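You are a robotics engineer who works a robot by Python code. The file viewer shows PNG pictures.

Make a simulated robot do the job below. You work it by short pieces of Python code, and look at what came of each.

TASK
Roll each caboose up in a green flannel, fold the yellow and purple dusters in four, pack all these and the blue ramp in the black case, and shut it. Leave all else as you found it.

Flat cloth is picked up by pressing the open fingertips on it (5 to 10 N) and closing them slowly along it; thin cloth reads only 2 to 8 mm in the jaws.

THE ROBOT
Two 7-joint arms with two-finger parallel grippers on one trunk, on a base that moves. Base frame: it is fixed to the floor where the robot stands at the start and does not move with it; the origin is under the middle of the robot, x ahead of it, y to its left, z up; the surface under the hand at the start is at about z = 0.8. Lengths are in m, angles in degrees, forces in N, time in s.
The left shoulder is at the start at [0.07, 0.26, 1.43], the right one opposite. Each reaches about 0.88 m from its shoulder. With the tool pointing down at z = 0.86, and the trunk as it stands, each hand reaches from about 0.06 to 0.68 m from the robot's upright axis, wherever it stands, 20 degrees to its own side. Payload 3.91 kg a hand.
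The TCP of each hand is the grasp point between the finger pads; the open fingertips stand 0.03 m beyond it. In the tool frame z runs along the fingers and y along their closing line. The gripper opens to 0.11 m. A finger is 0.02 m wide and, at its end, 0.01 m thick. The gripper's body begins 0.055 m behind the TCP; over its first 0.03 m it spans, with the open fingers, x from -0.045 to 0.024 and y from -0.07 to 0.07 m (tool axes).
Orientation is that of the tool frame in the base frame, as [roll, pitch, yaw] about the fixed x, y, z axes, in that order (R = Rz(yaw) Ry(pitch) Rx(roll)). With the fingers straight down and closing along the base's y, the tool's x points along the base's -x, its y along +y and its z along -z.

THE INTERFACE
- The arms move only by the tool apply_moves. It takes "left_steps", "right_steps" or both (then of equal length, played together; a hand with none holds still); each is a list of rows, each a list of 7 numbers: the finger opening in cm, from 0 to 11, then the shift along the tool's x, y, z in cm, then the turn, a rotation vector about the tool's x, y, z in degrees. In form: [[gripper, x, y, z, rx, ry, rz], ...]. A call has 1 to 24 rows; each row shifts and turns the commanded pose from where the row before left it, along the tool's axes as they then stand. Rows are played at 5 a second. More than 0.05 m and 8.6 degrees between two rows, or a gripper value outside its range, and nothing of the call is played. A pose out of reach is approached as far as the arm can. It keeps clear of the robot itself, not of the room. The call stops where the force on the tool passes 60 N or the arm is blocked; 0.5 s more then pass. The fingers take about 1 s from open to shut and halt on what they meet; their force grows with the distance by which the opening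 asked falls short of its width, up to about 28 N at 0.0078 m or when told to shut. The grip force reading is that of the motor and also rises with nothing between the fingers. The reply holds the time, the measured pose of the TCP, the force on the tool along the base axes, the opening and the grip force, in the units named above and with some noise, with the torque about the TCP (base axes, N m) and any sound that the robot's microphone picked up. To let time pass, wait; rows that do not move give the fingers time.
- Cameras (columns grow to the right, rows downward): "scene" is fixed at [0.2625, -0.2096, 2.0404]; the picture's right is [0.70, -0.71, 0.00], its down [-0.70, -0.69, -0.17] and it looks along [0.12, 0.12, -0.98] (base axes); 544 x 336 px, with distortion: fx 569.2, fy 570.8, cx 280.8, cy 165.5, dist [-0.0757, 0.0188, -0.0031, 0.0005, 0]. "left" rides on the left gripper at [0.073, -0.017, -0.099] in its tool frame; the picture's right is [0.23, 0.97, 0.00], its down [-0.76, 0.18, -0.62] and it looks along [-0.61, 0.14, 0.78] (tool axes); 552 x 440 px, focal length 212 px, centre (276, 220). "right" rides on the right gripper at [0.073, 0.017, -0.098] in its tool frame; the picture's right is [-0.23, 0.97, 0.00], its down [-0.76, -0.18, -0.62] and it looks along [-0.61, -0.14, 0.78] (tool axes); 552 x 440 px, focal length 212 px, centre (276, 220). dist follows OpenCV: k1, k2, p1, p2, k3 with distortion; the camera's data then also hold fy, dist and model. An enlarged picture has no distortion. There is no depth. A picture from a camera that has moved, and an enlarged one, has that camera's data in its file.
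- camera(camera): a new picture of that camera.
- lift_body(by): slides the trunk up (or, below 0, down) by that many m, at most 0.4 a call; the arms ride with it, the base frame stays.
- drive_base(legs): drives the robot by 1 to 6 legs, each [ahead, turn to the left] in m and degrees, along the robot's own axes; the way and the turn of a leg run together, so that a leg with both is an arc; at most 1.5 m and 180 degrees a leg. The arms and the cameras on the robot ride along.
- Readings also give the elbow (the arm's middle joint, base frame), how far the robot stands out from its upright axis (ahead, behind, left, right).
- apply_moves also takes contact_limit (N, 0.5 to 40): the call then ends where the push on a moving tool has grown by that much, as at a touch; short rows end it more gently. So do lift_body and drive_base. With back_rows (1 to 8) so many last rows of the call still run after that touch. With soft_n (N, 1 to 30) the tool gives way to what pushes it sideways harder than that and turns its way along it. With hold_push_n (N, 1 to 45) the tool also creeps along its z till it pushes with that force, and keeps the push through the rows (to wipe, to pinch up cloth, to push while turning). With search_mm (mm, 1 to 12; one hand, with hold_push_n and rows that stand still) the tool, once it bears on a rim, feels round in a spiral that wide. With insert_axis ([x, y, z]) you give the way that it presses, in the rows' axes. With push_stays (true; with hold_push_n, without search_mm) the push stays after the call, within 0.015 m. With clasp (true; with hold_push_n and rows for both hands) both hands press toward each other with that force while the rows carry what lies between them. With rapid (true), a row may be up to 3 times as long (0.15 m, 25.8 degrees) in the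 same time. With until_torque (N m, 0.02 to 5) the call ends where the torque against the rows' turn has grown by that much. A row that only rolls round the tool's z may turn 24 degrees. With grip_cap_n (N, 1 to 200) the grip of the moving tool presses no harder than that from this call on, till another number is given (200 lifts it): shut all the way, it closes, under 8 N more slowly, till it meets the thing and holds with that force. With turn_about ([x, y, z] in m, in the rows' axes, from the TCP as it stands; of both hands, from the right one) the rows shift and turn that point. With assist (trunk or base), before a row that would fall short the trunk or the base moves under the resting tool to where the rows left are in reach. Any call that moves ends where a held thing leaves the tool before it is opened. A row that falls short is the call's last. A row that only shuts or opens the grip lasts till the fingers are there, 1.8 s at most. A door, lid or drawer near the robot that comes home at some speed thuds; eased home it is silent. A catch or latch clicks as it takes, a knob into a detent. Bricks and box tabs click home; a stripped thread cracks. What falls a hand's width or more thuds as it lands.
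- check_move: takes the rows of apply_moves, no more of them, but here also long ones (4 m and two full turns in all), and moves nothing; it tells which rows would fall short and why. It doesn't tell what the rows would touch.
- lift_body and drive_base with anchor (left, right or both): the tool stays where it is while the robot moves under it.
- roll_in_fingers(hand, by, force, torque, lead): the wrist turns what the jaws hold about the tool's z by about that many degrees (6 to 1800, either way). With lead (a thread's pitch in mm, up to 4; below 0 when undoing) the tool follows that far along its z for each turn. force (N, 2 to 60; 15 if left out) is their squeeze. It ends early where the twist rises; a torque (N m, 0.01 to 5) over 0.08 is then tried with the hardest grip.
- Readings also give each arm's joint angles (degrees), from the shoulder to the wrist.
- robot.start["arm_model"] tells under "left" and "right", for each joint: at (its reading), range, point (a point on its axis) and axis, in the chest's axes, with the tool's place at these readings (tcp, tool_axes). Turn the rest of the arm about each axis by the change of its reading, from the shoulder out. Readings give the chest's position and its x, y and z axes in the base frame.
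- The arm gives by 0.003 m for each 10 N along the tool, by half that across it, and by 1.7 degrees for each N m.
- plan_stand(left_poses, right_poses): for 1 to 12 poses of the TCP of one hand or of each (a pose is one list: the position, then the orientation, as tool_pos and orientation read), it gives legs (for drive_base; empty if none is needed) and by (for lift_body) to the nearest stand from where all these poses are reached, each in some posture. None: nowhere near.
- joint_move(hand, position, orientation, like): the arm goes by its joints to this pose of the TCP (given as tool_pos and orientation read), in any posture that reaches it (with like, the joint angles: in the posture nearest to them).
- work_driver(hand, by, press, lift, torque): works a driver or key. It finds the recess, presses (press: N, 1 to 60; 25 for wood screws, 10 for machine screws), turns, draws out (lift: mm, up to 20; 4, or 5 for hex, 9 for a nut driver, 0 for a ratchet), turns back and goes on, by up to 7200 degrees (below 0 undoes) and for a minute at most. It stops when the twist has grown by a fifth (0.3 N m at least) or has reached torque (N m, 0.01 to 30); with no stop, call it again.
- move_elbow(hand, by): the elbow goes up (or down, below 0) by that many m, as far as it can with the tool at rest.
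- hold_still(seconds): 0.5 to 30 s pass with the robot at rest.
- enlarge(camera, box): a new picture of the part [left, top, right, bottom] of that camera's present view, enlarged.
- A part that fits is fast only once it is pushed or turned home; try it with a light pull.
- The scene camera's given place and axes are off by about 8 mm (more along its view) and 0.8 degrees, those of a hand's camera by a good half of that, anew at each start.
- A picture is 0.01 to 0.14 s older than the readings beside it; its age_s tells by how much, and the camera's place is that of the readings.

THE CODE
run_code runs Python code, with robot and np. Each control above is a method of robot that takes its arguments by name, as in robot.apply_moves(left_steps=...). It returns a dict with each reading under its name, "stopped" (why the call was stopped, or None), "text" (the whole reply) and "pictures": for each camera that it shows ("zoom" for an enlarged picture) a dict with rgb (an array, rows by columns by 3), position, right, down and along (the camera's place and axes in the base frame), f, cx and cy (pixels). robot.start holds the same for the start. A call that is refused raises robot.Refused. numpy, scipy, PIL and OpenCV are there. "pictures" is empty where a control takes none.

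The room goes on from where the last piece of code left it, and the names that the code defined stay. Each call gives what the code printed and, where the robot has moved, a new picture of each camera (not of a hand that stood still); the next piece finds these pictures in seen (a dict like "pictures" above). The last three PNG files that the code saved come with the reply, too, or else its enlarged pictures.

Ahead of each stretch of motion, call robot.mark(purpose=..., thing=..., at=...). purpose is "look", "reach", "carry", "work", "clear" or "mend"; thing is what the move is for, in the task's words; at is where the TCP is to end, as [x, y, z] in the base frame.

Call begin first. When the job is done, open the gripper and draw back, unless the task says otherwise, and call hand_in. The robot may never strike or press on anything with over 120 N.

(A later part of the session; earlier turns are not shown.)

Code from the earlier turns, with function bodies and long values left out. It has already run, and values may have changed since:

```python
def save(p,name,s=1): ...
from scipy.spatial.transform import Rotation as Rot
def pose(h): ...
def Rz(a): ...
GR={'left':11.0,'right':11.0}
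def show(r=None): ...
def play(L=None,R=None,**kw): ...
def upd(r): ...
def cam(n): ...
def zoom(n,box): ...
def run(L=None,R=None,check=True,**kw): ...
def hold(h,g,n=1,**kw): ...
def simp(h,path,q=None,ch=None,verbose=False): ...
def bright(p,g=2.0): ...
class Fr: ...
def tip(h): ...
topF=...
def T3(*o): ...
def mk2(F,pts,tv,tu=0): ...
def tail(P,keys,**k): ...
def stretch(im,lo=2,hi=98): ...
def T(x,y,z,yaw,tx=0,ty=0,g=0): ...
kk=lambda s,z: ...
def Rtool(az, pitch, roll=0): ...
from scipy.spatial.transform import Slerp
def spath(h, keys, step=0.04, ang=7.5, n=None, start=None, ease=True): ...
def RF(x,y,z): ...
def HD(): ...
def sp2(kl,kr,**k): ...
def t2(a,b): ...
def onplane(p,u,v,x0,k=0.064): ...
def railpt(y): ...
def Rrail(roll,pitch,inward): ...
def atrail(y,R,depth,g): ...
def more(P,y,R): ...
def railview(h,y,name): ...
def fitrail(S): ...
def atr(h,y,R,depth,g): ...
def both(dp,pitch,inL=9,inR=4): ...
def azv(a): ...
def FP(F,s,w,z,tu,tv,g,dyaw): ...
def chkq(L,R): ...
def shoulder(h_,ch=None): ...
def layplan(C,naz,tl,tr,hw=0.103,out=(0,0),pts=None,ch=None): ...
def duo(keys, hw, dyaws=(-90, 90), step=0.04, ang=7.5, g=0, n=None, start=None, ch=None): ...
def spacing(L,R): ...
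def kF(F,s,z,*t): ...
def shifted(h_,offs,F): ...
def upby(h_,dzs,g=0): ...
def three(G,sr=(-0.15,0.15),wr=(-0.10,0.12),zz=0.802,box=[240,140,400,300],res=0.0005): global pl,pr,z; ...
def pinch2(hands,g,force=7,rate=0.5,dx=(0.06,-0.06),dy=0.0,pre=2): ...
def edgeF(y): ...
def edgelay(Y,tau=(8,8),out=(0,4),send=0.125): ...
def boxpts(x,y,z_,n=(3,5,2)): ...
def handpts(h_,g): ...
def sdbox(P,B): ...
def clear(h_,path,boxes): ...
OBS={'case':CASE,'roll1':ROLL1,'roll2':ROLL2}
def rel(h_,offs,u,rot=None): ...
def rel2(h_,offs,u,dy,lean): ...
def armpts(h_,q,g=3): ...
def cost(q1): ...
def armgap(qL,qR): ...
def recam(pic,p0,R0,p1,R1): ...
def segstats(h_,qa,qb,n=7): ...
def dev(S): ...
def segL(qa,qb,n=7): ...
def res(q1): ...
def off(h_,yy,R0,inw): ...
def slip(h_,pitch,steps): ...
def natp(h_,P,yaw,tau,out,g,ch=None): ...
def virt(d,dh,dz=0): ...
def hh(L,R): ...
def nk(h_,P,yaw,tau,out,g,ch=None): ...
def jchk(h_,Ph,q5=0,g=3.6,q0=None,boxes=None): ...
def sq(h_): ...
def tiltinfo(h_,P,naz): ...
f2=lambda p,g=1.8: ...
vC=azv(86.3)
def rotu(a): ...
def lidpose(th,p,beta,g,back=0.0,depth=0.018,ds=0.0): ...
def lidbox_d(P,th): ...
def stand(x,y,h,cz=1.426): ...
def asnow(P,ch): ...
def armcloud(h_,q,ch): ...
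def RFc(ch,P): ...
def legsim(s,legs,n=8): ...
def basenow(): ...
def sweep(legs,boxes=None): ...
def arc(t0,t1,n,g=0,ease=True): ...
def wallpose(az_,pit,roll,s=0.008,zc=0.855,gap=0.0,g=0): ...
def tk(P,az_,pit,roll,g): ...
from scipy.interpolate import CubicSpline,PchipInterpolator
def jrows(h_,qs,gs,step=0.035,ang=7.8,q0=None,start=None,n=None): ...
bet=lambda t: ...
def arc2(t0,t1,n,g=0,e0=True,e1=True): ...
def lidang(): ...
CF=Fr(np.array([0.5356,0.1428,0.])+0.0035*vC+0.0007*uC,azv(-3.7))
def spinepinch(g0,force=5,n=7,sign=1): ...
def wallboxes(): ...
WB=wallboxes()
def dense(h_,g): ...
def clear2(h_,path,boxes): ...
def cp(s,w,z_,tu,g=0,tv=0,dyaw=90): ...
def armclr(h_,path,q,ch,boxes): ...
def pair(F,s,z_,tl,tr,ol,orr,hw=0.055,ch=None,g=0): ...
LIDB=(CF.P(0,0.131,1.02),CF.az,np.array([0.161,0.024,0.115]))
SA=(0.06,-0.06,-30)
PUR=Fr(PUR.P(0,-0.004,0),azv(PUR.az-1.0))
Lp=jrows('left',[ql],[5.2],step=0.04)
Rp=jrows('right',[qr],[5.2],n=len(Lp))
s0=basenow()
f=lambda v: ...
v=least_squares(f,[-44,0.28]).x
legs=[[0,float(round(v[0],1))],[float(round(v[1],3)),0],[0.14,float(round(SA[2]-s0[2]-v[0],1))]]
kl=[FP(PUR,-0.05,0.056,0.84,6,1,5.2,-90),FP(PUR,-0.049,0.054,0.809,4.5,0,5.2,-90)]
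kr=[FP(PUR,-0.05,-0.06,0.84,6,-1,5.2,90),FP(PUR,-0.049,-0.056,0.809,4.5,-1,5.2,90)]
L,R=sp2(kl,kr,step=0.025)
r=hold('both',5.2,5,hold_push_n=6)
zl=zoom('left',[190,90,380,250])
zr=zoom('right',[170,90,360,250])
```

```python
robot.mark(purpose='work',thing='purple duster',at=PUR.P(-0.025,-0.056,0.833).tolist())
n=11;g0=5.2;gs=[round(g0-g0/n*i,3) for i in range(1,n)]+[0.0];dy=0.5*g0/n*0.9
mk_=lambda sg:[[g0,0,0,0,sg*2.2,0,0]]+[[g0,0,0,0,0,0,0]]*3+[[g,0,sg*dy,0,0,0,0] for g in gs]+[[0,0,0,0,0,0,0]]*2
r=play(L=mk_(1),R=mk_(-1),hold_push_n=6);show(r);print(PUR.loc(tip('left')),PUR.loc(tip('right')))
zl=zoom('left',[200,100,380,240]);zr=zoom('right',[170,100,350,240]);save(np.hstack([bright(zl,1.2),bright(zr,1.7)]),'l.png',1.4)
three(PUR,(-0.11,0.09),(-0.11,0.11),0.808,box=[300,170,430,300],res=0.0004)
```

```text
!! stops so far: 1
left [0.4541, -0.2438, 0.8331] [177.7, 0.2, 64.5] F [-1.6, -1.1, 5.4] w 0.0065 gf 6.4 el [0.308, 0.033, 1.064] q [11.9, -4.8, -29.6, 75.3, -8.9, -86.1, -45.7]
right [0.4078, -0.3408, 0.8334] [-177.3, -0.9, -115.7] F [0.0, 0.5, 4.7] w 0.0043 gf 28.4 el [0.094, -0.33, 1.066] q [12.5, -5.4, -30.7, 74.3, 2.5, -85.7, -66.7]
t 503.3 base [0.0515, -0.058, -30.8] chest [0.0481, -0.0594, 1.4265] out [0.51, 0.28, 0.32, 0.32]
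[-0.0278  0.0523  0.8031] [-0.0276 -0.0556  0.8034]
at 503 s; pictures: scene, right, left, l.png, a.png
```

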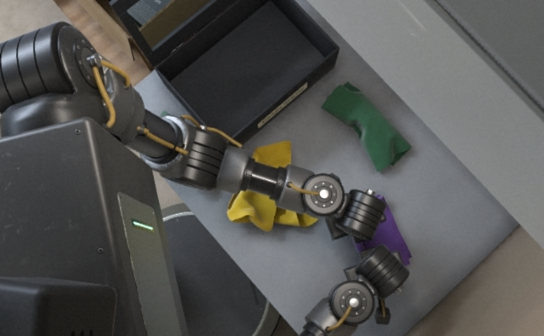

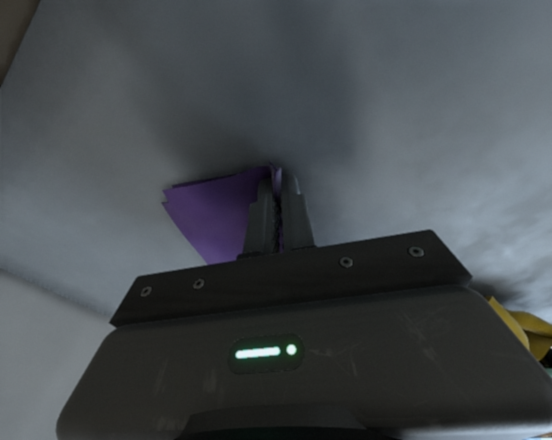

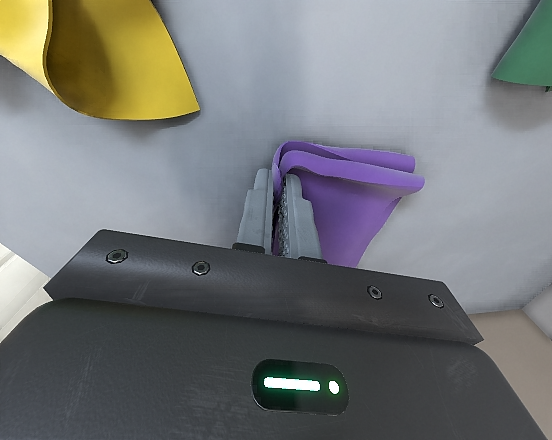

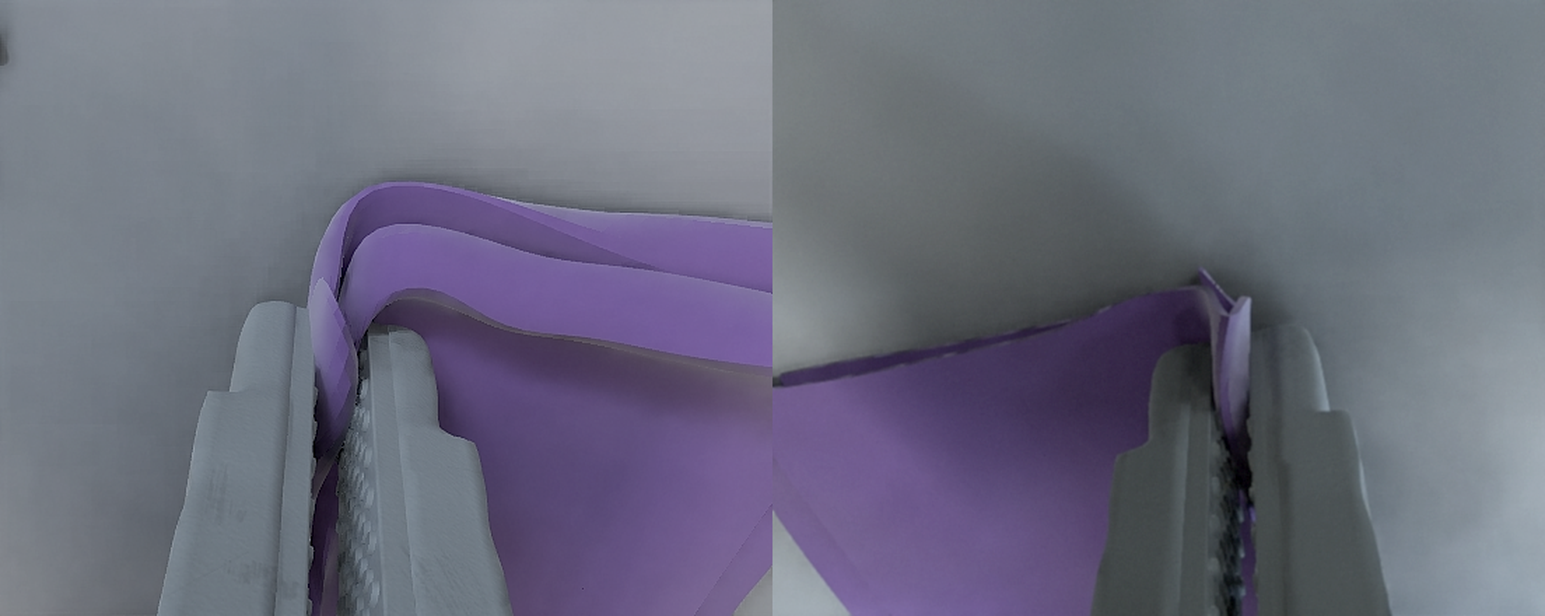

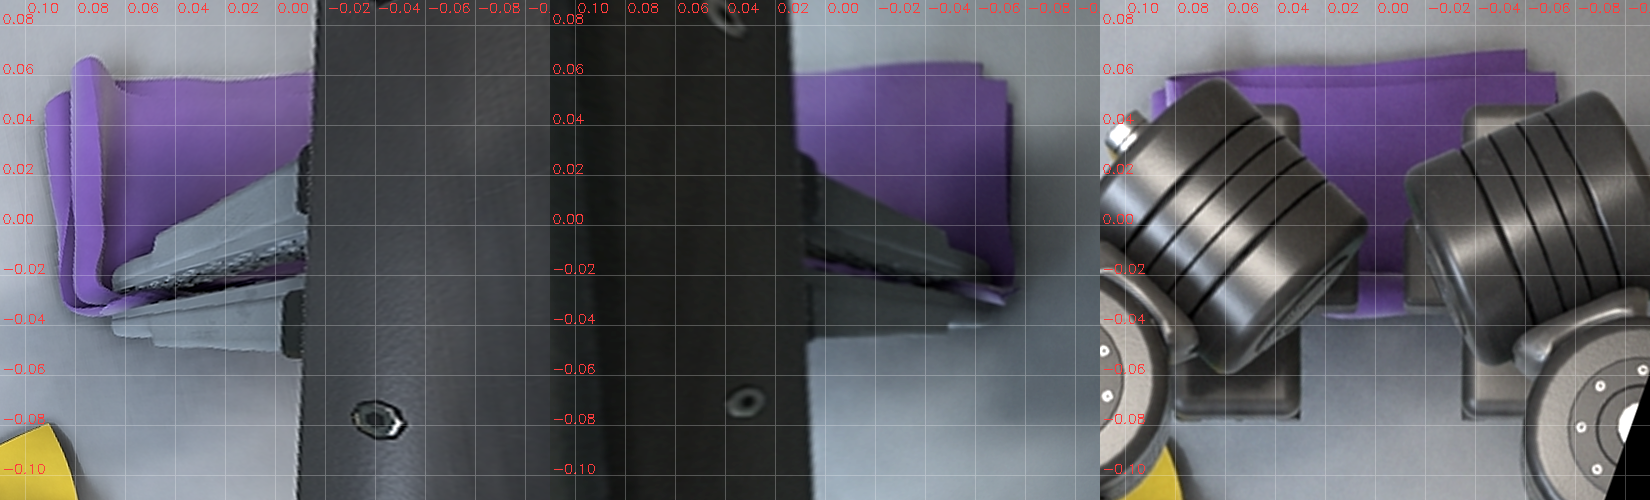

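```python
hw2=np.linalg.norm(tip('left')-tip('right'))/2;c0=(tip('left')+tip('right'))/2;print(hw2,c0)
Wf=Fr(CF.P(-0.06,0,0),vC);HB=27.0
bx,by,bh=basenow();chB=(np.array([bx-0.002*np.cos(np.radians(HB)),by,1.4265]),Rz(HB))
def back_rot(P,dh):
    M_=Rz(-dh);o=np.array([bx,by,0]);return o+M_@(np.array(P)-o)
dh=HB-bh;Pw=back_rot(Wf.P(-0.058,0,0.94),dh);nazW=Wf.az-dh;print(dh,Pw,nazW)
k1=[(*PUR.P(-0.018,-0.001,0.83),PUR.az,3,3,0,1),(*PUR.P(0.005,-0.005,0.885),PUR.az+3,8,8,1,2),(*(0.5*(PUR.P(0.005,0,0.925)+Pw)),(PUR.az+nazW)/2,13,13,2,3),(*Pw,nazW,13,13,3,3)]
L,R=duo(k1,hw2,step=0.026,ang=6);print(len(L),hh(L,R).min())
ql,_,_=simp('left',L);qr,_,_=simp('right',R);clear('left',L,OBS);clear('right',R,OBS);print(chkq(L,R))
M_=Rz(dh);o=np.array([bx,by,0]);fw=lambda a:(o+M_@(a[0]-o),M_@a[1])
k2=[kF(Wf,-0.042,0.89,7,7,2,3),kF(Wf,-0.026,0.858,3,3,1,3),kF(Wf,-0.008,0.83,0,0,0,3),kF(Wf,0.003,0.815,0,0,0,3)]
L2,R2=duo(k2,hw2,step=0.014,ang=5,start=(fw(L[-1]),fw(R[-1])),ch=chB)
armclr('left',L2,ql,chB,{'lid':LIDB});armclr('right',R2,qr,chB,{'lid':LIDB});clear2('left',L2,WB);clear2('right',R2,WB);print(hh(L2,R2))
print(chkq(L+asnow(L2,chB),R+asnow(R2,chB)))
```

```text
0.053927513423758726 [ 0.432  -0.2931  0.8033]
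57.8 [ 0.4032 -0.3345  0.94  ] 28.5
14 0.011
left 14 rows; err 0.0 elbow [0.29 0.03 1.06] [0.31 0.05 1.07] j5pt y -0.18 j5 -10.0 11.0 j6 -101.0 end q [  11.   -2.  -50.  104.   11. -101.   10.]
right 14 rows; err 0.0 elbow [ 0.09 -0.34  1.06] [ 0.1  -0.33  1.07] j5pt y -0.38 j5 -20.0 2.0 j6 -100.0 end q [  12.   -5.  -19.  100.  -20. -100. -109.]
left {'case': (0.178, 1), 'roll1': (0.08, 1), 'roll2': (0.236, 1), 'yellow': (0.015, 1), 'purple': (0.0, 1), 'wall': 0.14, 'minz': 0.8152}
right {'case': (0.311, 1), 'roll1': (0.151, 1), 'roll2': (0.314, 1), 'yellow': (0.087, 1), 'purple': (0.0, 1), 'wall': 0.014, 'minz': 0.8154}
every row is in reach
  left err 0.0 j2 margin 1.6 {'lid': 0.044} j5 7.0 11.0 j6 -100.0 j4 102.0 end [ 12.  -8. -34.  76.   7. -90.  -3.] el [0.12 0.19 1.07]
  right err 0.0 j2 margin 3.6 {'lid': 0.038} j5 -20.0 -14.0 j6 -100.0 j4 99.0 end [  27.  -10.  -28.   54.  -14.  -82. -106.] el [ 0.37 -0.1   1.11]
left {'near': (0.017, 11), 'far': (0.222, 12), 'front': (0.027, 9), 'back': (0.033, 12), 'lid': (0.04, 12), 'minz': 0.815}
right {'near': (0.099, 12), 'far': (0.077, 12), 'front': (0.028, 9), 'back': (0.031, 12), 'lid': (0.037, 12), 'minz': 0.8143}
[0.02  0.02  0.018 0.018 0.016 0.013 0.009 0.006 0.004 0.004 0.004 0.004]
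every row is in reach
at 503 s; pictures: scene
```

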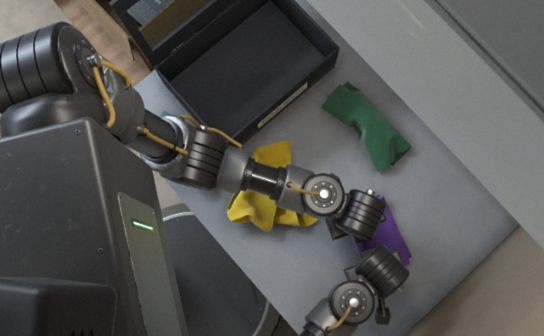

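```python
def planW(HB,w0,z0,rot_short=0):
    global chB,dh,Pw,nazW
    chB=(np.array([bx-0.002*np.cos(np.radians(HB)),by,1.4265]),Rz(HB));dh=HB-bh;Pw=back_rot(Wf.P(w0,0,z0),dh);nazW=Wf.az-dh-rot_short
    k1=[(*PUR.P(-0.018,-0.001,0.83),PUR.az,3,3,0,1),(*PUR.P(0.005,0.0,0.885),PUR.az+3,8,8,1,2),(*(0.5*(PUR.P(0.005,0.01,0.925)+Pw)),(PUR.az+nazW)/2,13,13,2,3),(*Pw,nazW,13,13,3,3)]
    L,R=duo(k1,hw2,step=0.026,ang=6)
    ql,_,_=simp('left',L);qr,_,_=simp('right',R);clear('right',R,{})
    M_=Rz(dh);o=np.array([bx,by,0]);fw=lambda a:(o+M_@(a[0]-o),M_@a[1])
    k2=[kF(Wf,-0.040,0.89,7,7,2,3),kF(Wf,-0.026,0.858,3,3,1,3),kF(Wf,-0.008,0.83,0,0,0,3),kF(Wf,0.003,0.815,0,0,0,3),kF(Wf,0.026,0.813,0,0,0,3)]
    L2,R2=duo(k2,hw2,step=0.014,ang=5,start=(fw(L[-1]),fw(R[-1])),ch=chB)
    armclr('left',L2,ql,chB,{'lid':LIDB});armclr('right',R2,qr,chB,{'lid':LIDB});clear2('left',L2,WB);clear2('right',R2,WB)
    print(chkq(L+asnow(L2,chB),R+asnow(R2,chB)));return L,R
for HB,w0 in((24.5,-0.052),(25.5,-0.048)):
    print('---',HB,w0);L,R=planW(HB,w0,0.935)
```

```text
--- 24.5 -0.052
left 14 rows; err 0.0 elbow [0.29 0.03 1.06] [0.31 0.07 1.07] j5pt y -0.17 j5 -10.0 11.0 j6 -101.0 end q [  10.   -0.  -48.  106.   11. -101.   10.]
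right 14 rows; err 0.0 elbow [ 0.09 -0.34  1.07] [ 0.1  -0.33  1.07] j5pt y -0.36 j5 -21.0 2.0 j6 -98.0 end q [  14.   -6.  -22.   96.  -21.  -98. -107.]
right {'wall': 0.033, 'minz': 0.8159}
  left err 0.0 j2 margin 2.7 {'lid': 0.021} j5 6.0 11.0 j6 -100.0 j4 104.0 end [ 11.  -6. -29.  78.   6. -90.  -5.] el [0.12 0.2  1.06]
  right err 0.0 j2 margin -0.0 {'lid': 0.015} j5 -21.0 -13.0 j6 -98.0 j4 94.0 end [  33.  -15.  -32.   40.  -13.  -76. -105.] el [ 0.38 -0.07  1.14]
left {'near': (0.017, 13), 'far': (0.222, 10), 'front': (0.027, 8), 'back': (0.01, 13), 'lid': (0.017, 13), 'minz': 0.813}
right {'near': (0.099, 13), 'far': (0.076, 13), 'front': (0.028, 8), 'back': (0.008, 13), 'lid': (0.014, 13), 'minz': 0.8123}
right hand would fall short: row 23 (row 23: the arm would meet the robot's body; short by 0.007 m and 0.0 degrees; another posture of the arm reaches the last pose; with assist the robot looks for a place from which the rows are in reach)
--- 25.5 -0.048
left 14 rows; err 0.0 elbow [0.29 0.03 1.06] [0.31 0.06 1.07] j5pt y -0.17 j5 -10.0 11.0 j6 -100.0 end q [  10.   -1.  -48.  105.   11. -100.    9.]
right 14 rows; err 0.0 elbow [ 0.09 -0.34  1.07] [ 0.1  -0.33  1.07] j5pt y -0.37 j5 -21.0 2.0 j6 -98.0 end q [  14.   -6.  -22.   96.  -21.  -98. -107.]
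right {'wall': 0.029, 'minz': 0.8157}
  left err 0.0 j2 margin 2.3 {'lid': 0.021} j5 6.0 11.0 j6 -100.0 j4 103.0 end [ 11.  -7. -30.  77.   6. -90.  -5.] el [0.12 0.2  1.06]
  right err 0.0 j2 margin 0.7 {'lid': 0.015} j5 -21.0 -13.0 j6 -98.0 j4 95.0 end [  32.  -14.  -31.   42.  -13.  -77. -105.] el [ 0.38 -0.07  1.13]
left {'near': (0.017, 12), 'far': (0.222, 10), 'front': (0.027, 8), 'back': (0.01, 13), 'lid': (0.017, 13), 'minz': 0.813}
right {'near': (0.099, 13), 'far': (0.076, 13), 'front': (0.028, 8), 'back': (0.008, 13), 'lid': (0.014, 13), 'minz': 0.8123}
every row is in reach
at 503 s; pictures: scene
```

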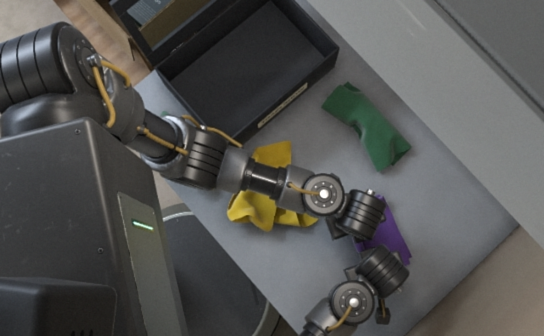

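```python
Wf=Fr(CF.P(-0.057,0,0),vC)
L,R=planW(25.8,-0.05,0.935)
robot.mark(purpose='carry',thing='purple duster',at=Wf.P(0.003,-0.054,0.845).tolist())
r=run(L,R)
zl=zoom('left',[170,60,400,250]);zr=zoom('right',[150,70,380,260]);save(np.hstack([bright(zl,1.2),bright(zr,1.7)]),'l.png',1.4)
```

```text
left 14 rows; err 0.0 elbow [0.29 0.03 1.06] [0.31 0.06 1.07] j5pt y -0.17 j5 -10.0 11.0 j6 -100.0 end q [  11.   -1.  -48.  104.   11. -100.    9.]
right 14 rows; err 0.0 elbow [ 0.09 -0.34  1.07] [ 0.1  -0.33  1.07] j5pt y -0.37 j5 -21.0 2.0 j6 -98.0 end q [  14.   -6.  -21.   96.  -21.  -98. -108.]
right {'wall': 0.024, 'minz': 0.8156}
  left err 0.0 j2 margin 1.9 {'lid': 0.021} j5 6.0 11.0 j6 -100.0 j4 102.0 end [ 12.  -7. -30.  76.   6. -90.  -5.] el [0.12 0.2  1.07]
  right err 0.0 j2 margin 1.0 {'lid': 0.015} j5 -21.0 -13.0 j6 -98.0 j4 95.0 end [  33.  -13.  -30.   42.  -13.  -77. -106.] el [ 0.38 -0.07  1.13]
left {'near': (0.02, 13), 'far': (0.219, 10), 'front': (0.027, 8), 'back': (0.011, 13), 'lid': (0.017, 13), 'minz': 0.813}
right {'near': (0.102, 13), 'far': (0.073, 13), 'front': (0.028, 8), 'back': (0.008, 13), 'lid': (0.014, 13), 'minz': 0.8123}
every row is in reach
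left 14 rows; err 0.0 elbow [0.29 0.03 1.06] [0.31 0.06 1.07] j5pt y -0.17 j5 -10.0 11.0 j6 -100.0 end q [  11.   -1.  -48.  104.   11. -100.    9.]
right 14 rows; err 0.0 elbow [ 0.09 -0.34  1.07] [ 0.1  -0.33  1.07] j5pt y -0.37 j5 -21.0 2.0 j6 -98.0 end q [  14.   -6.  -21.   96.  -21.  -98. -108.]
check: every row is in reach
  !! stops so far: 1
left [0.3873, -0.2717, 0.9612] [178.8, 13.4, 119.5] F [0.8, -0.6, -0.2] w 0.0053 gf 3.0 el [0.305, 0.056, 1.059] q [10.5, -0.9, -48.9, 104.3, 10.6, -99.8, 9.6]
right [0.438, -0.3707, 0.9619] [-171.2, -9.5, -61.7] F [-0.5, 0.3, 0.4] w 0.0043 gf 28.1 el [0.103, -0.332, 1.069] q [13.5, -6.6, -19.5, 95.6, -23.8, -98.4, -106.5]
t 506.6 base [0.0515, -0.058, -30.8] chest [0.0493, -0.0597, 1.4265] out [0.55, 0.28, 0.33, 0.32]
at 507 s; pictures: scene, right, left, l.png
```

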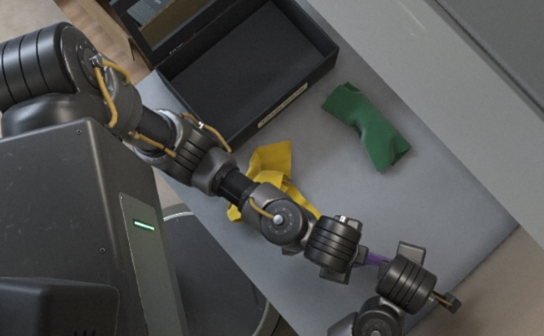

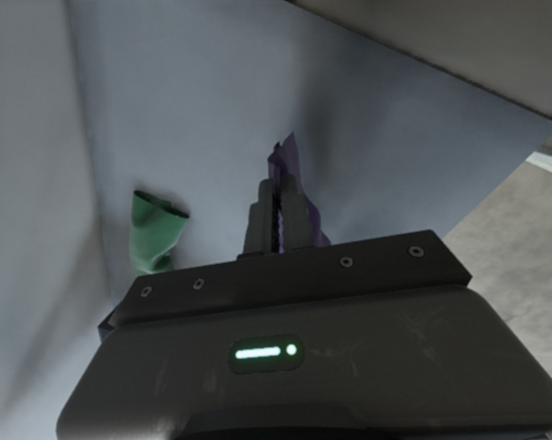

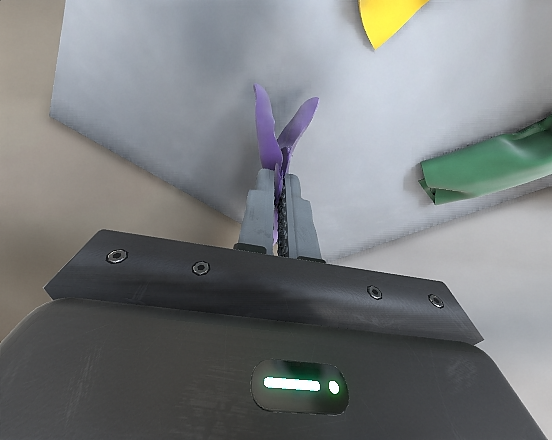

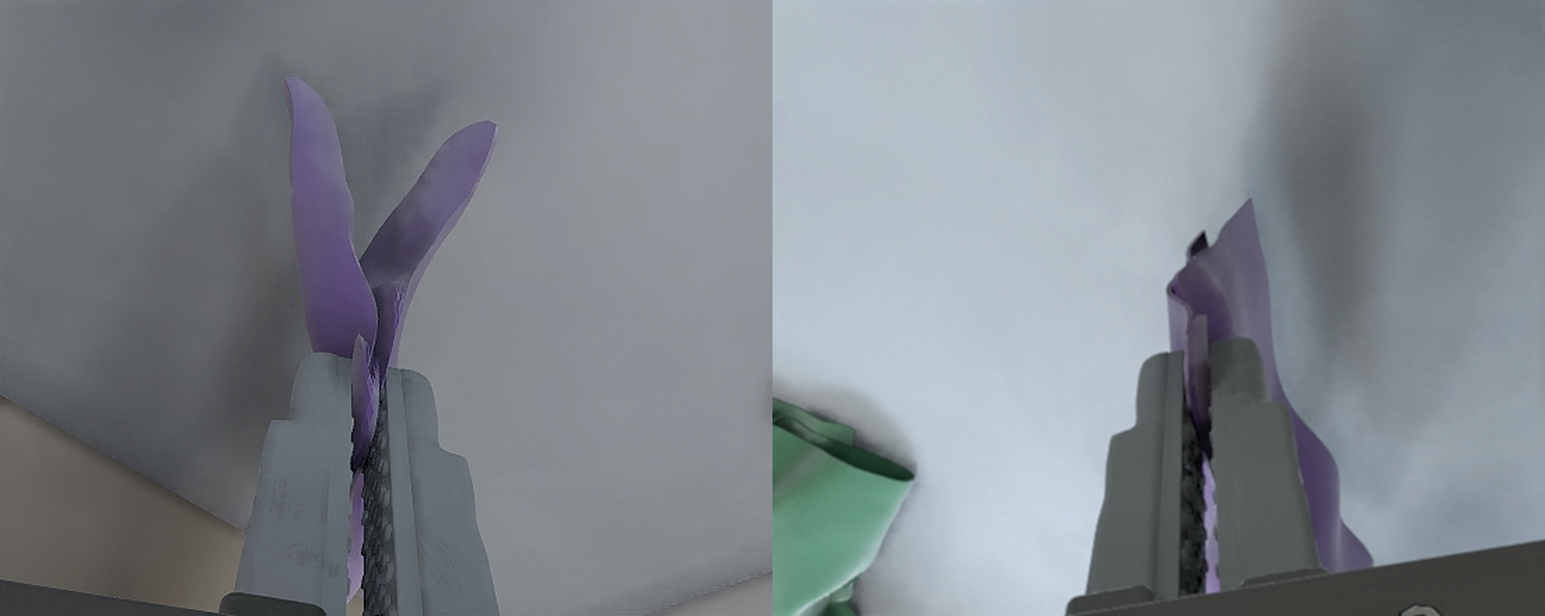

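```python
legs=[[0,float(round(25.8-basenow()[2],1))]];sweep(legs,{**WB,'roll1':OBS['roll1']})
r=upd(robot.drive_base(legs=legs));show(r);print(r.get('stopped'))
print(Wf.loc(tip('left')),Wf.loc(tip('right')))
zl=zoom('left',[130,60,400,260]);zr=zoom('right',[200,70,470,270]);save(np.hstack([bright(zl,1.3),bright(zr,1.9)]),'l.png',1.4)
```

```text
left {'near': (0.039, 8), 'far': (0.214, 5), 'front': (0.023, 7), 'back': (0.135, 8), 'lid': (0.093, 8), 'roll1': (0.147, 4), 'wall': 0.188, 'minz': 0.9294}
  elbow [0.1  0.09 1.06] [0.29 0.22 1.06] end tcp [0.415 0.105 0.961]
right {'near': (0.131, 8), 'far': (0.129, 6), 'front': (0.023, 7), 'back': (0.149, 8), 'lid': (0.105, 8), 'roll1': (0.09, 5), 'wall': 0.075, 'minz': 0.9297}
  elbow [ 0.14 -0.32  1.07] [ 0.31 -0.17  1.07] end tcp [0.525 0.093 0.962]
end [ 0.052 -0.058 25.8  ]
  !! stops so far: 1
left [0.4136, 0.1036, 0.9612] [178.9, 13.3, 176.2] F [0.8, 0.4, 0.1] w 0.0041 gf 28.3 el [0.094, 0.216, 1.059] q [10.6, -0.9, -48.9, 104.1, 10.6, -99.9, 9.8]
right [0.5237, 0.0913, 0.9623] [-171.5, -9.9, -5.0] F [-0.6, -0.2, 0.5] w 0.0043 gf 28.4 el [0.308, -0.168, 1.069] q [13.7, -6.3, -20.1, 95.6, -23.9, -98.5, -106.1]
t 510.5 base [0.0494, -0.0616, 25.6] chest [0.0495, -0.0608, 1.4265] out [0.55, 0.28, 0.33, 0.32]
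None
[-0.0499  0.056   0.932 ] [-0.0513 -0.0529  0.9331]
at 511 s; pictures: scene, right, left, l.png
```

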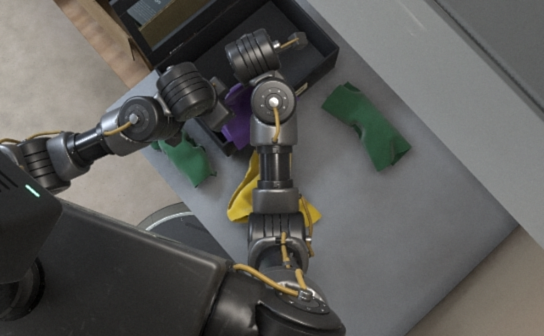

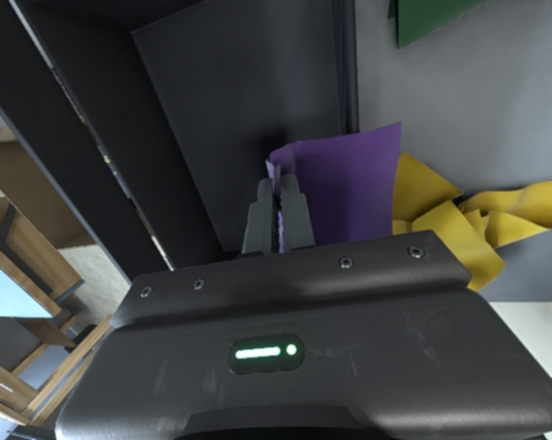

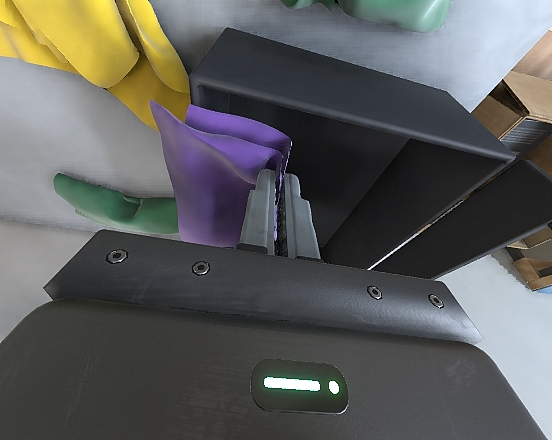

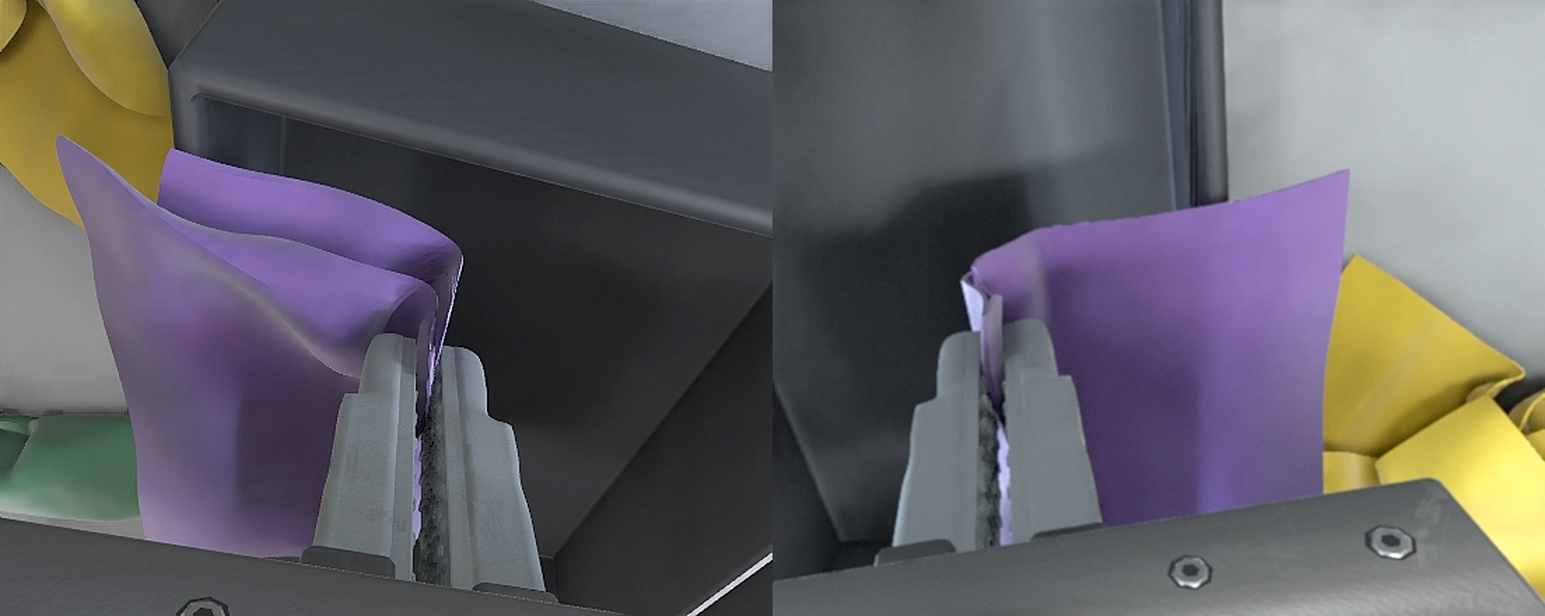

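```python
k2=[kF(Wf,-0.046,0.895,7,7,2,3),kF(Wf,-0.036,0.862,3,3,1,3),kF(Wf,-0.018,0.835,0,0,0,3),kF(Wf,0.006,0.816,0,0,0,3)]
L2,R2=duo(k2,hw2,step=0.013,ang=5);clear2('left',L2,WB);clear2('right',R2,WB)
r=run(L2,R2);print(Wf.loc(tip('left')),Wf.loc(tip('right')))
zl=zoom('left',[110,80,380,270]);zr=zoom('right',[200,80,470,270]);save(np.hstack([bright(zl,1.4),bright(zr,2.0)]),'l.png',1.4)
pl=cam('left');pr=cam('right');save(np.hstack([topF(p_,CF,(-0.17,0.05),(-0.12,0.08),0.81,res=0.0004,gain=g_) for p_,g_ in((pl,1.4),(pr,2.0))]),'a.png')
```

```text
left {'near': (0.02, 12), 'far': (0.219, 11), 'front': (0.022, 9), 'back': (0.03, 12), 'lid': (0.037, 12), 'minz': 0.816}
right {'near': (0.102, 12), 'far': (0.074, 12), 'front': (0.024, 9), 'back': (0.028, 12), 'lid': (0.034, 12), 'minz': 0.8153}
left 12 rows; err 0.0 elbow [0.1  0.18 1.06] [0.12 0.21 1.07] j5pt y 0.12 j5 6.0 11.0 j6 -100.0 end q [ 11.  -7. -32.  77.   6. -90.  -3.]
right 12 rows; err 0.0 elbow [ 0.31 -0.17  1.07] [ 0.37 -0.1   1.12] j5pt y -0.0 j5 -24.0 -16.0 j6 -98.0 end q [  30.  -11.  -30.   49.  -16.  -80. -104.]
check: every row is in reach
  !! stops so far: 1
left [0.4273, 0.1571, 0.8494] [-179.5, 0.4, 176.6] F [1.0, -3.4, 8.1] w 0.0048 gf 27.5 el [0.118, 0.188, 1.066] q [11.3, -7.6, -31.3, 77.1, 6.3, -90.3, -3.0]
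right [0.5321, 0.1526, 0.8476] [178.3, -2.7, -3.7] F [-1.6, -1.5, 3.9] w 0.0046 gf 27.8 el [0.374, -0.096, 1.122] q [30.2, -11.1, -30.1, 48.7, -17.5, -79.9, -102.1]
t 513.4 base [0.0493, -0.0616, 25.6] chest [0.0483, -0.062, 1.4266] out [0.61, 0.28, 0.32, 0.33]
[0.0035 0.0525 0.8194] [ 0.0052 -0.0536  0.8176]
at 513 s; pictures: scene, right, left, l.png, a.png
```

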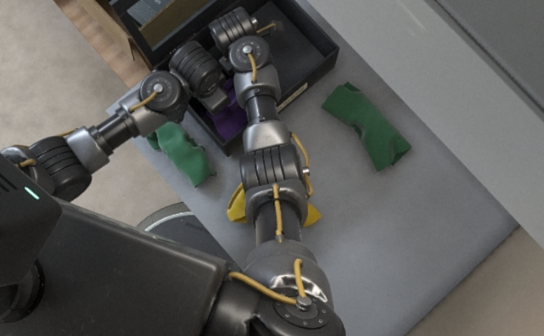

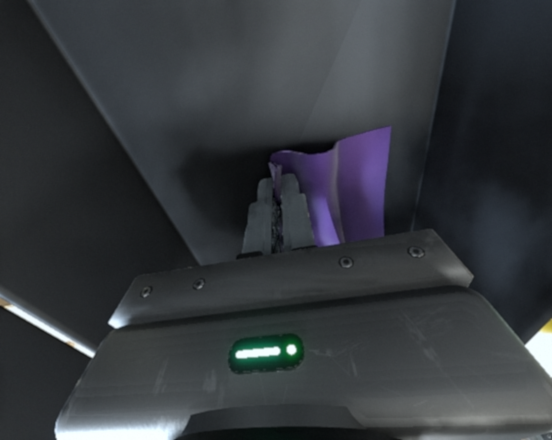

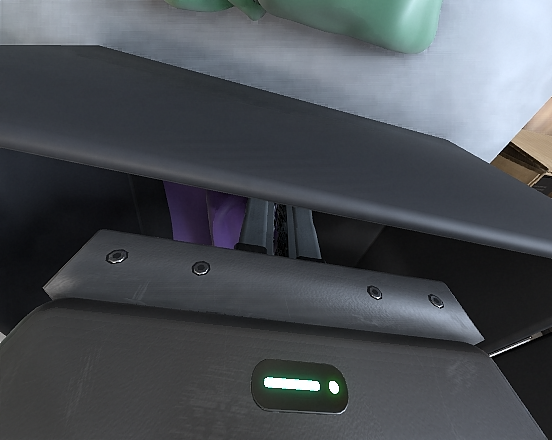

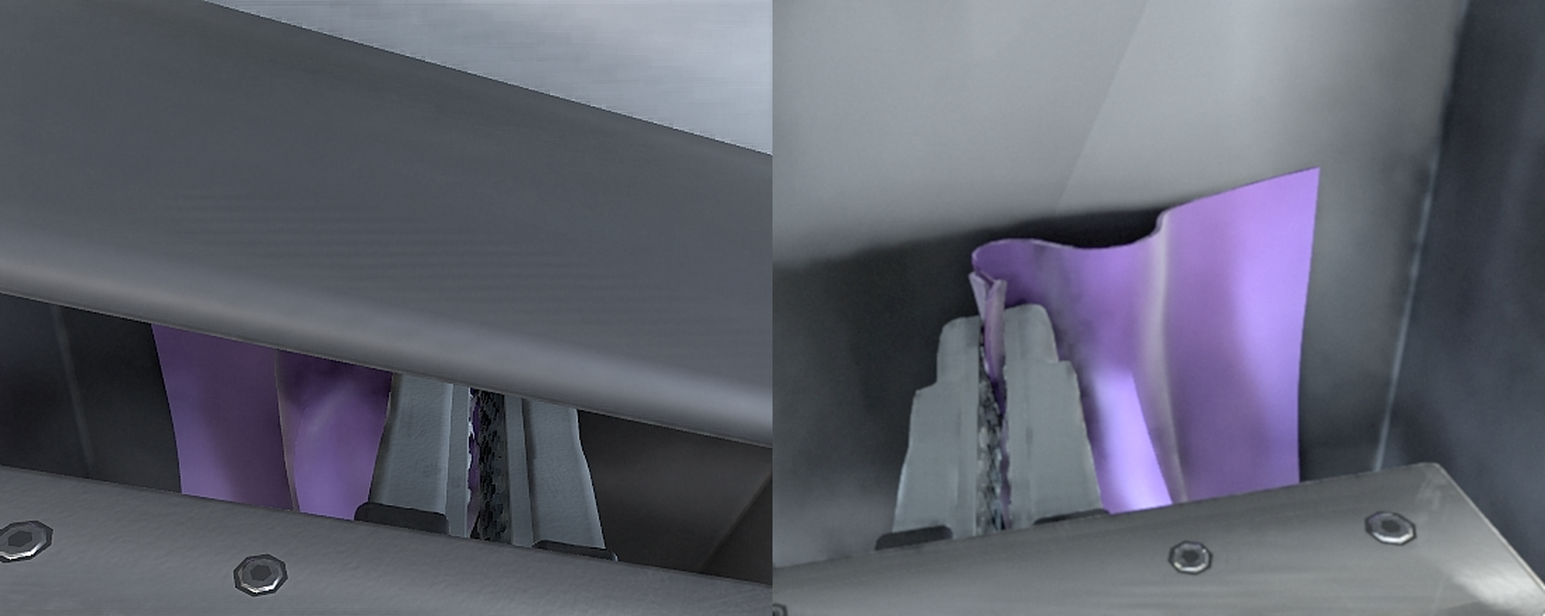

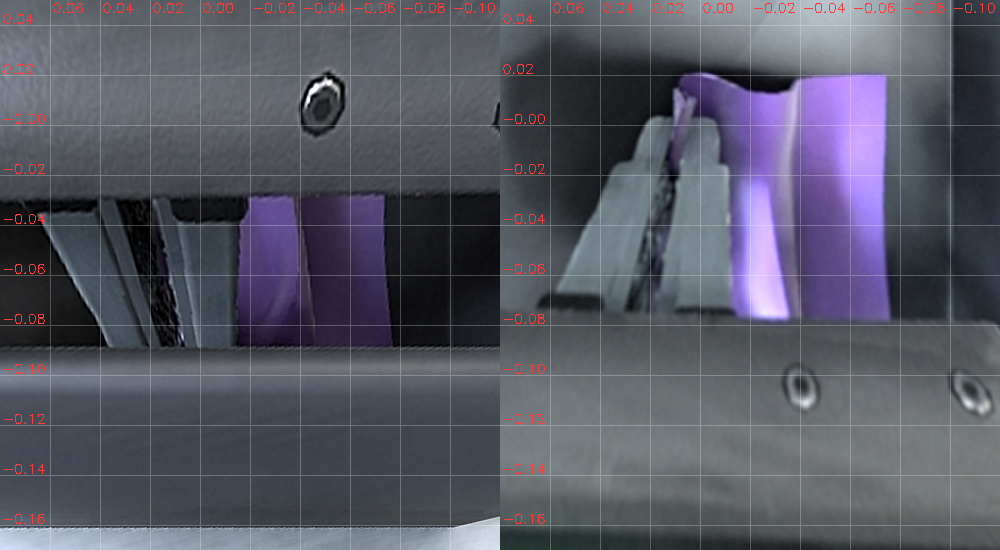

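```python
print(r['left_moment'],r['left_contact_force'],r['right_moment'],r['right_contact_force'])
zr=zoom('right',[255,115,355,195]);save(bright(zr,2.4),'r.png',1.6)
z=zoom('scene',[200,70,270,150]);save(bright(z,2.0),'s.png',1.6)
```

```text
[-0.32, 0.05, 0.07] [1.0, -3.4, 8.1] [-0.03, 0.08, -0.04] [-1.6, -1.5, 3.9]
at 513 s; pictures: r.png, s.png
```

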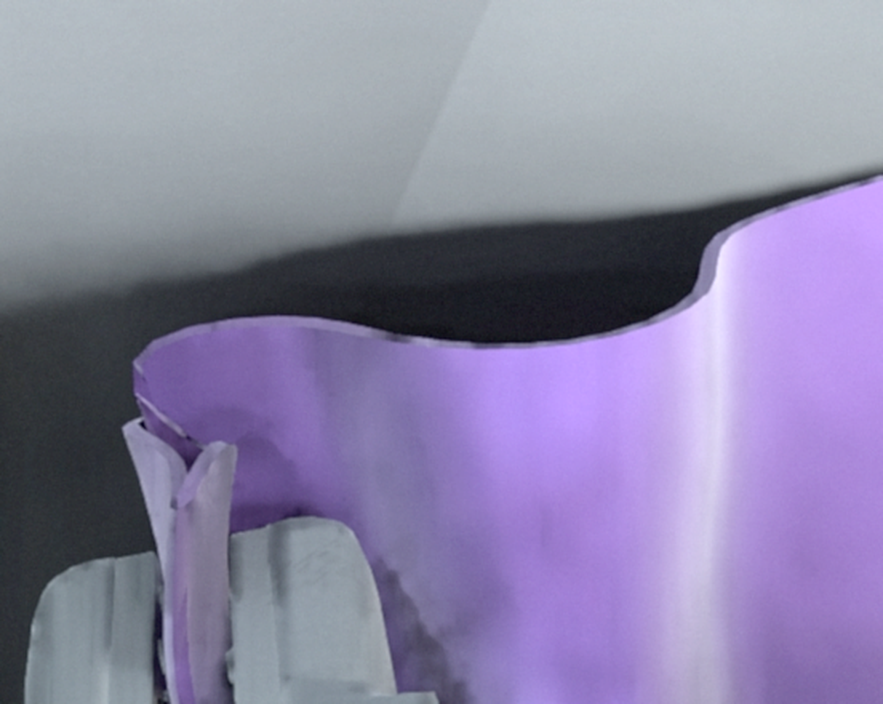

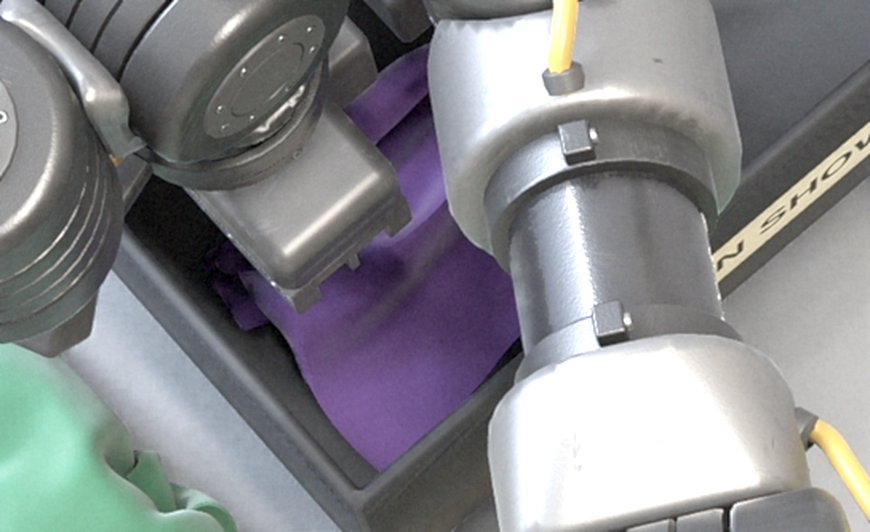

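```python
hwn=np.linalg.norm(tip('left')-tip('right'))/2;print(hwn)
def wk(s,z_,tu,tvl,tvr,g=0,dw=0.0,tur=None):
    return FP(Wf,s,hwn+dw,z_,tu,tvl,g,-90),FP(Wf,s,-hwn+dw,z_,tu if tur is None else tur,tvr,g,90)
def wpath(keys,step=0.016,ang=5,start=None):
    kl=[k[0] for k in keys];kr=[k[1] for k in keys]
    n=max(len(spath('left',kl,step=step,ang=ang,start=start and start[0])),len(spath('right',kr,step=step,ang=ang,start=start and start[1])))
    # common timing
    sl=start[0] if start else (*pose('left'),GR['left']);sr=start[1] if start else (*pose('right'),GR['right'])
    KL=[sl]+kl;KR=[sr]+kr
    d=[max(max(np.linalg.norm(A[i+1][0]+0.03*A[i+1][1][:,2]-A[i][0]-0.03*A[i][1][:,2])/step,np.degrees(Rot.from_matrix(A[i][1].T@A[i+1][1]).magnitude())/ang,abs(A[i+1][2]-A[i][2])/2.5) for A in(KL,KR))+1e-3 for i in range(len(kl))]
    c=np.r_[0,np.cumsum(d)];n=int(np.ceil(c[-1]+1));w=np.ones(n);w[0]=.55;w[-1]=.45;t=np.clip(np.cumsum(w)/w.sum()*c[-1],0,c[-1]);out=[]
    for A in(KL,KR):
        T_=PchipInterpolator(c,np.array([a[0]+0.03*a[1][:,2] for a in A]))(t);Rs=Slerp(c,Rot.from_matrix([a[1] for a in A]))(t).as_matrix();g=np.interp(t,c,[a[2] for a in A])
        out.append([(p-0.03*R[:,2],R,float(g_)) for p,R,g_ in zip(T_,Rs,g)])
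    return out
for tu,tvl,tvr in((30,-20,-12),(35,-25,-15),(25,-15,-10)):
    print('---',tu,tvl,tvr)
    L,R=wpath([wk(0.012,0.86,6,-5,-4),wk(0.04,0.915,tu*0.7,tvl*.7,tvr*.7),wk(0.08,0.915,tu,tvl,tvr)],step=0.02)
    L2,R2=wpath([wk(0.075,0.888,tu,tvl,tvr),wk(0.035,0.872,tu*.85,tvl*.8,tvr*.8),wk(0.005,0.848,tu*.55,tvl*.4,tvr*.5),wk(-0.014,0.822,10,-2,-4)],start=(L[-1],R[-1]))
    armclr('left',L+L2,None,None,{'lid':LIDB});armclr('right',R+R2,None,None,{'lid':LIDB});clear2('left',L+L2,WB);clear2('right',R+R2,WB);print(hh(L+L2,R+R2).min(),len(L),len(L2));print(chkq(L+L2,R+R2)[:330])
```

```text
0.05305048632161814
--- 30 -20 -12
  left err 0.0 j2 margin 3.5 {'lid': 0.046} j5 2.0 10.0 j6 -100.0 j4 101.0 end [ 16.  -3. -50.  77.   2. -91.  17.] el [0.13 0.22 1.07]
  right err 0.0 j2 margin 1.6 {'lid': 0.042} j5 -23.0 -15.0 j6 -85.0 j4 81.0 end [  20.   -6.  -24.   67.  -22.  -76. -104.] el [ 0.34 -0.15  1.08]
left {'near': (0.003, 14), 'far': (0.22, 1), 'front': (0.005, 19), 'back': (0.018, 10), 'lid': (0.008, 9), 'minz': 0.8202}
right {'near': (0.089, 12), 'far': (0.078, 19), 'front': (0.005, 19), 'back': (0.019, 10), 'lid': (0.009, 9), 'minz': 0.8199}
0.006 9 10
every row is in reach
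--- 35 -25 -15
  left err 0.0 j2 margin 3.4 {'lid': 0.046} j5 0.0 10.0 j6 -99.0 j4 101.0 end [ 16.  -3. -49.  77.   0. -91.  19.] el [0.13 0.22 1.07]
  right err 0.0 j2 margin 2.6 {'lid': 0.041} j5 -23.0 -10.0 j6 -84.0 j4 84.0 end [  20.   -6.  -24.   67.  -23.  -76. -103.] el [ 0.34 -0.15  1.08]
left {'near': (-0.002, 14), 'far': (0.22, 1), 'front': (0.005, 22), 'back': (0.018, 12), 'lid': (0.016, 11), 'minz': 0.8202}
right {'near': (0.081, 13), 'far': (0.078, 22), 'front': (0.005, 22), 'back': (0.019, 12), 'lid': (0.016, 11), 'minz': 0.8199}
0.006 11 11
every row is in reach
--- 25 -15 -10
  left err 0.0 j2 margin 3.4 {'lid': 0.043} j5 5.0 10.0 j6 -102.0 j4 100.0 end [ 16.  -3. -50.  77.   5. -91.  15.] el [0.13 0.22 1.07]
  right err 0.0 j2 margin 0.8 {'lid': 0.041} j5 -23.0 -17.0 j6 -86.0 j4 79.0 end [  20.   -6.  -24.   67.  -22.  -76. -104.] el [ 0.34 -0.15  1.08]
left {'near': (0.012, 16), 'far': (0.22, 1), 'front': (0.005, 19), 'back': (0.019, 10), 'lid': (0.002, 9), 'minz': 0.8202}
right {'near': (0.094, 12), 'far': (0.078, 19), 'front': (0.005, 19), 'back': (0.019, 10), 'lid': (0.002, 9), 'minz': 0.8199}
0.006 9 10
every row is in reach
at 513 s; pictures: scene
```

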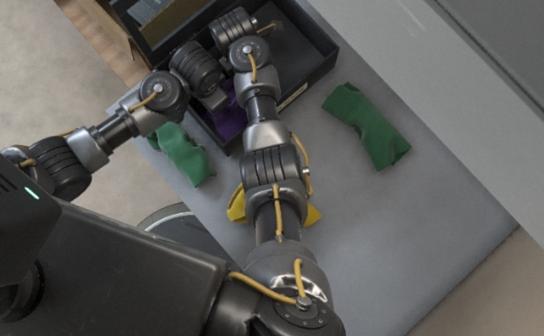

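```python
for tu,tvl,tvr in((38,-10,-6),(42,-14,-8),(42,-6,-3)):
    print('---',tu,tvl,tvr);dw=-0.006
    L,R=wpath([wk(0.012,0.86,8,-3,-3,dw=dw/2),wk(0.036,0.918,tu*0.7,tvl*.7,tvr*.7,dw=dw),wk(0.078,0.92,tu,tvl,tvr,dw=dw)],step=0.02)
    L2,R2=wpath([wk(0.074,0.89,tu,tvl,tvr,dw=dw),wk(0.035,0.875,tu*.85,tvl*.8,tvr*.8,dw=dw),wk(0.008,0.852,tu*.5,tvl*.4,tvr*.5,dw=dw),wk(-0.010,0.822,10,-2,-4,dw=dw)],start=(L[-1],R[-1]))
    armclr('left',L+L2,None,None,{'lid':LIDB});armclr('right',R+R2,None,None,{'lid':LIDB});clear2('left',L+L2,WB);clear2('right',R+R2,WB);print(hh(L+L2,R+R2).min(),len(L),len(L2));print(chkq(L+L2,R+R2)[:330])
```

```text
--- 38 -10 -6
  left err 0.0 j2 margin 3.6 {'lid': 0.048} j5 3.0 10.0 j6 -109.0 j4 93.0 end [ 16.  -3. -49.  76.   3. -91.  16.] el [0.13 0.22 1.07]
  right err 0.0 j2 margin -0.1 {'lid': 0.043} j5 -43.0 -19.0 j6 -83.0 j4 80.0 end [ 22.  -5. -25.  64. -29. -74. -97.] el [ 0.36 -0.15  1.09]
left {'near': (0.013, 13), 'far': (0.216, 21), 'front': (0.009, 21), 'back': (0.022, 11), 'lid': (0.028, 10), 'minz': 0.8202}
right {'near': (0.103, 13), 'far': (0.072, 21), 'front': (0.009, 21), 'back': (0.023, 11), 'lid': (0.028, 10), 'minz': 0.8199}
0.005 10 11
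every row is in reach
--- 42 -14 -8
  left err 0.0 j2 margin 3.6 {'lid': 0.048} j5 2.0 10.0 j6 -108.0 j4 93.0 end [ 16.  -3. -49.  76.   2. -91.  17.] el [0.13 0.22 1.07]
  right err 0.0 j2 margin -0.1 {'lid': 0.043} j5 -39.0 -19.0 j6 -83.0 j4 83.0 end [  22.   -6.  -24.   65.  -26.  -75. -100.] el [ 0.35 -0.15  1.09]
left {'near': (0.005, 14), 'far': (0.216, 22), 'front': (0.009, 22), 'back': (0.022, 12), 'lid': (0.027, 11), 'minz': 0.8202}
right {'near': (0.098, 14), 'far': (0.072, 22), 'front': (0.009, 22), 'back': (0.023, 12), 'lid': (0.028, 11), 'minz': 0.8199}
0.005 11 11
every row is in reach
--- 42 -6 -3
  left err 0.0 j2 margin 3.7 {'lid': 0.048} j5 3.0 10.0 j6 -113.0 j4 90.0 end [ 16.  -3. -49.  76.   3. -91.  16.] el [0.13 0.22 1.07]
  right err 0.0 j2 margin -0.1 {'lid': 0.043} j5 -51.0 -19.0 j6 -83.0 j4 79.0 end [ 23.  -5. -26.  64. -31. -74. -94.] el [ 0.36 -0.15  1.09]
left {'near': (0.017, 13), 'far': (0.216, 21), 'front': (0.009, 21), 'back': (0.023, 11), 'lid': (0.028, 10), 'minz': 0.8202}
right {'near': (0.103, 1), 'far': (0.072, 21), 'front': (0.009, 21), 'back': (0.024, 11), 'lid': (0.029, 10), 'minz': 0.8199}
0.005 10 11
every row is in reach
at 513 s; pictures: scene
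```

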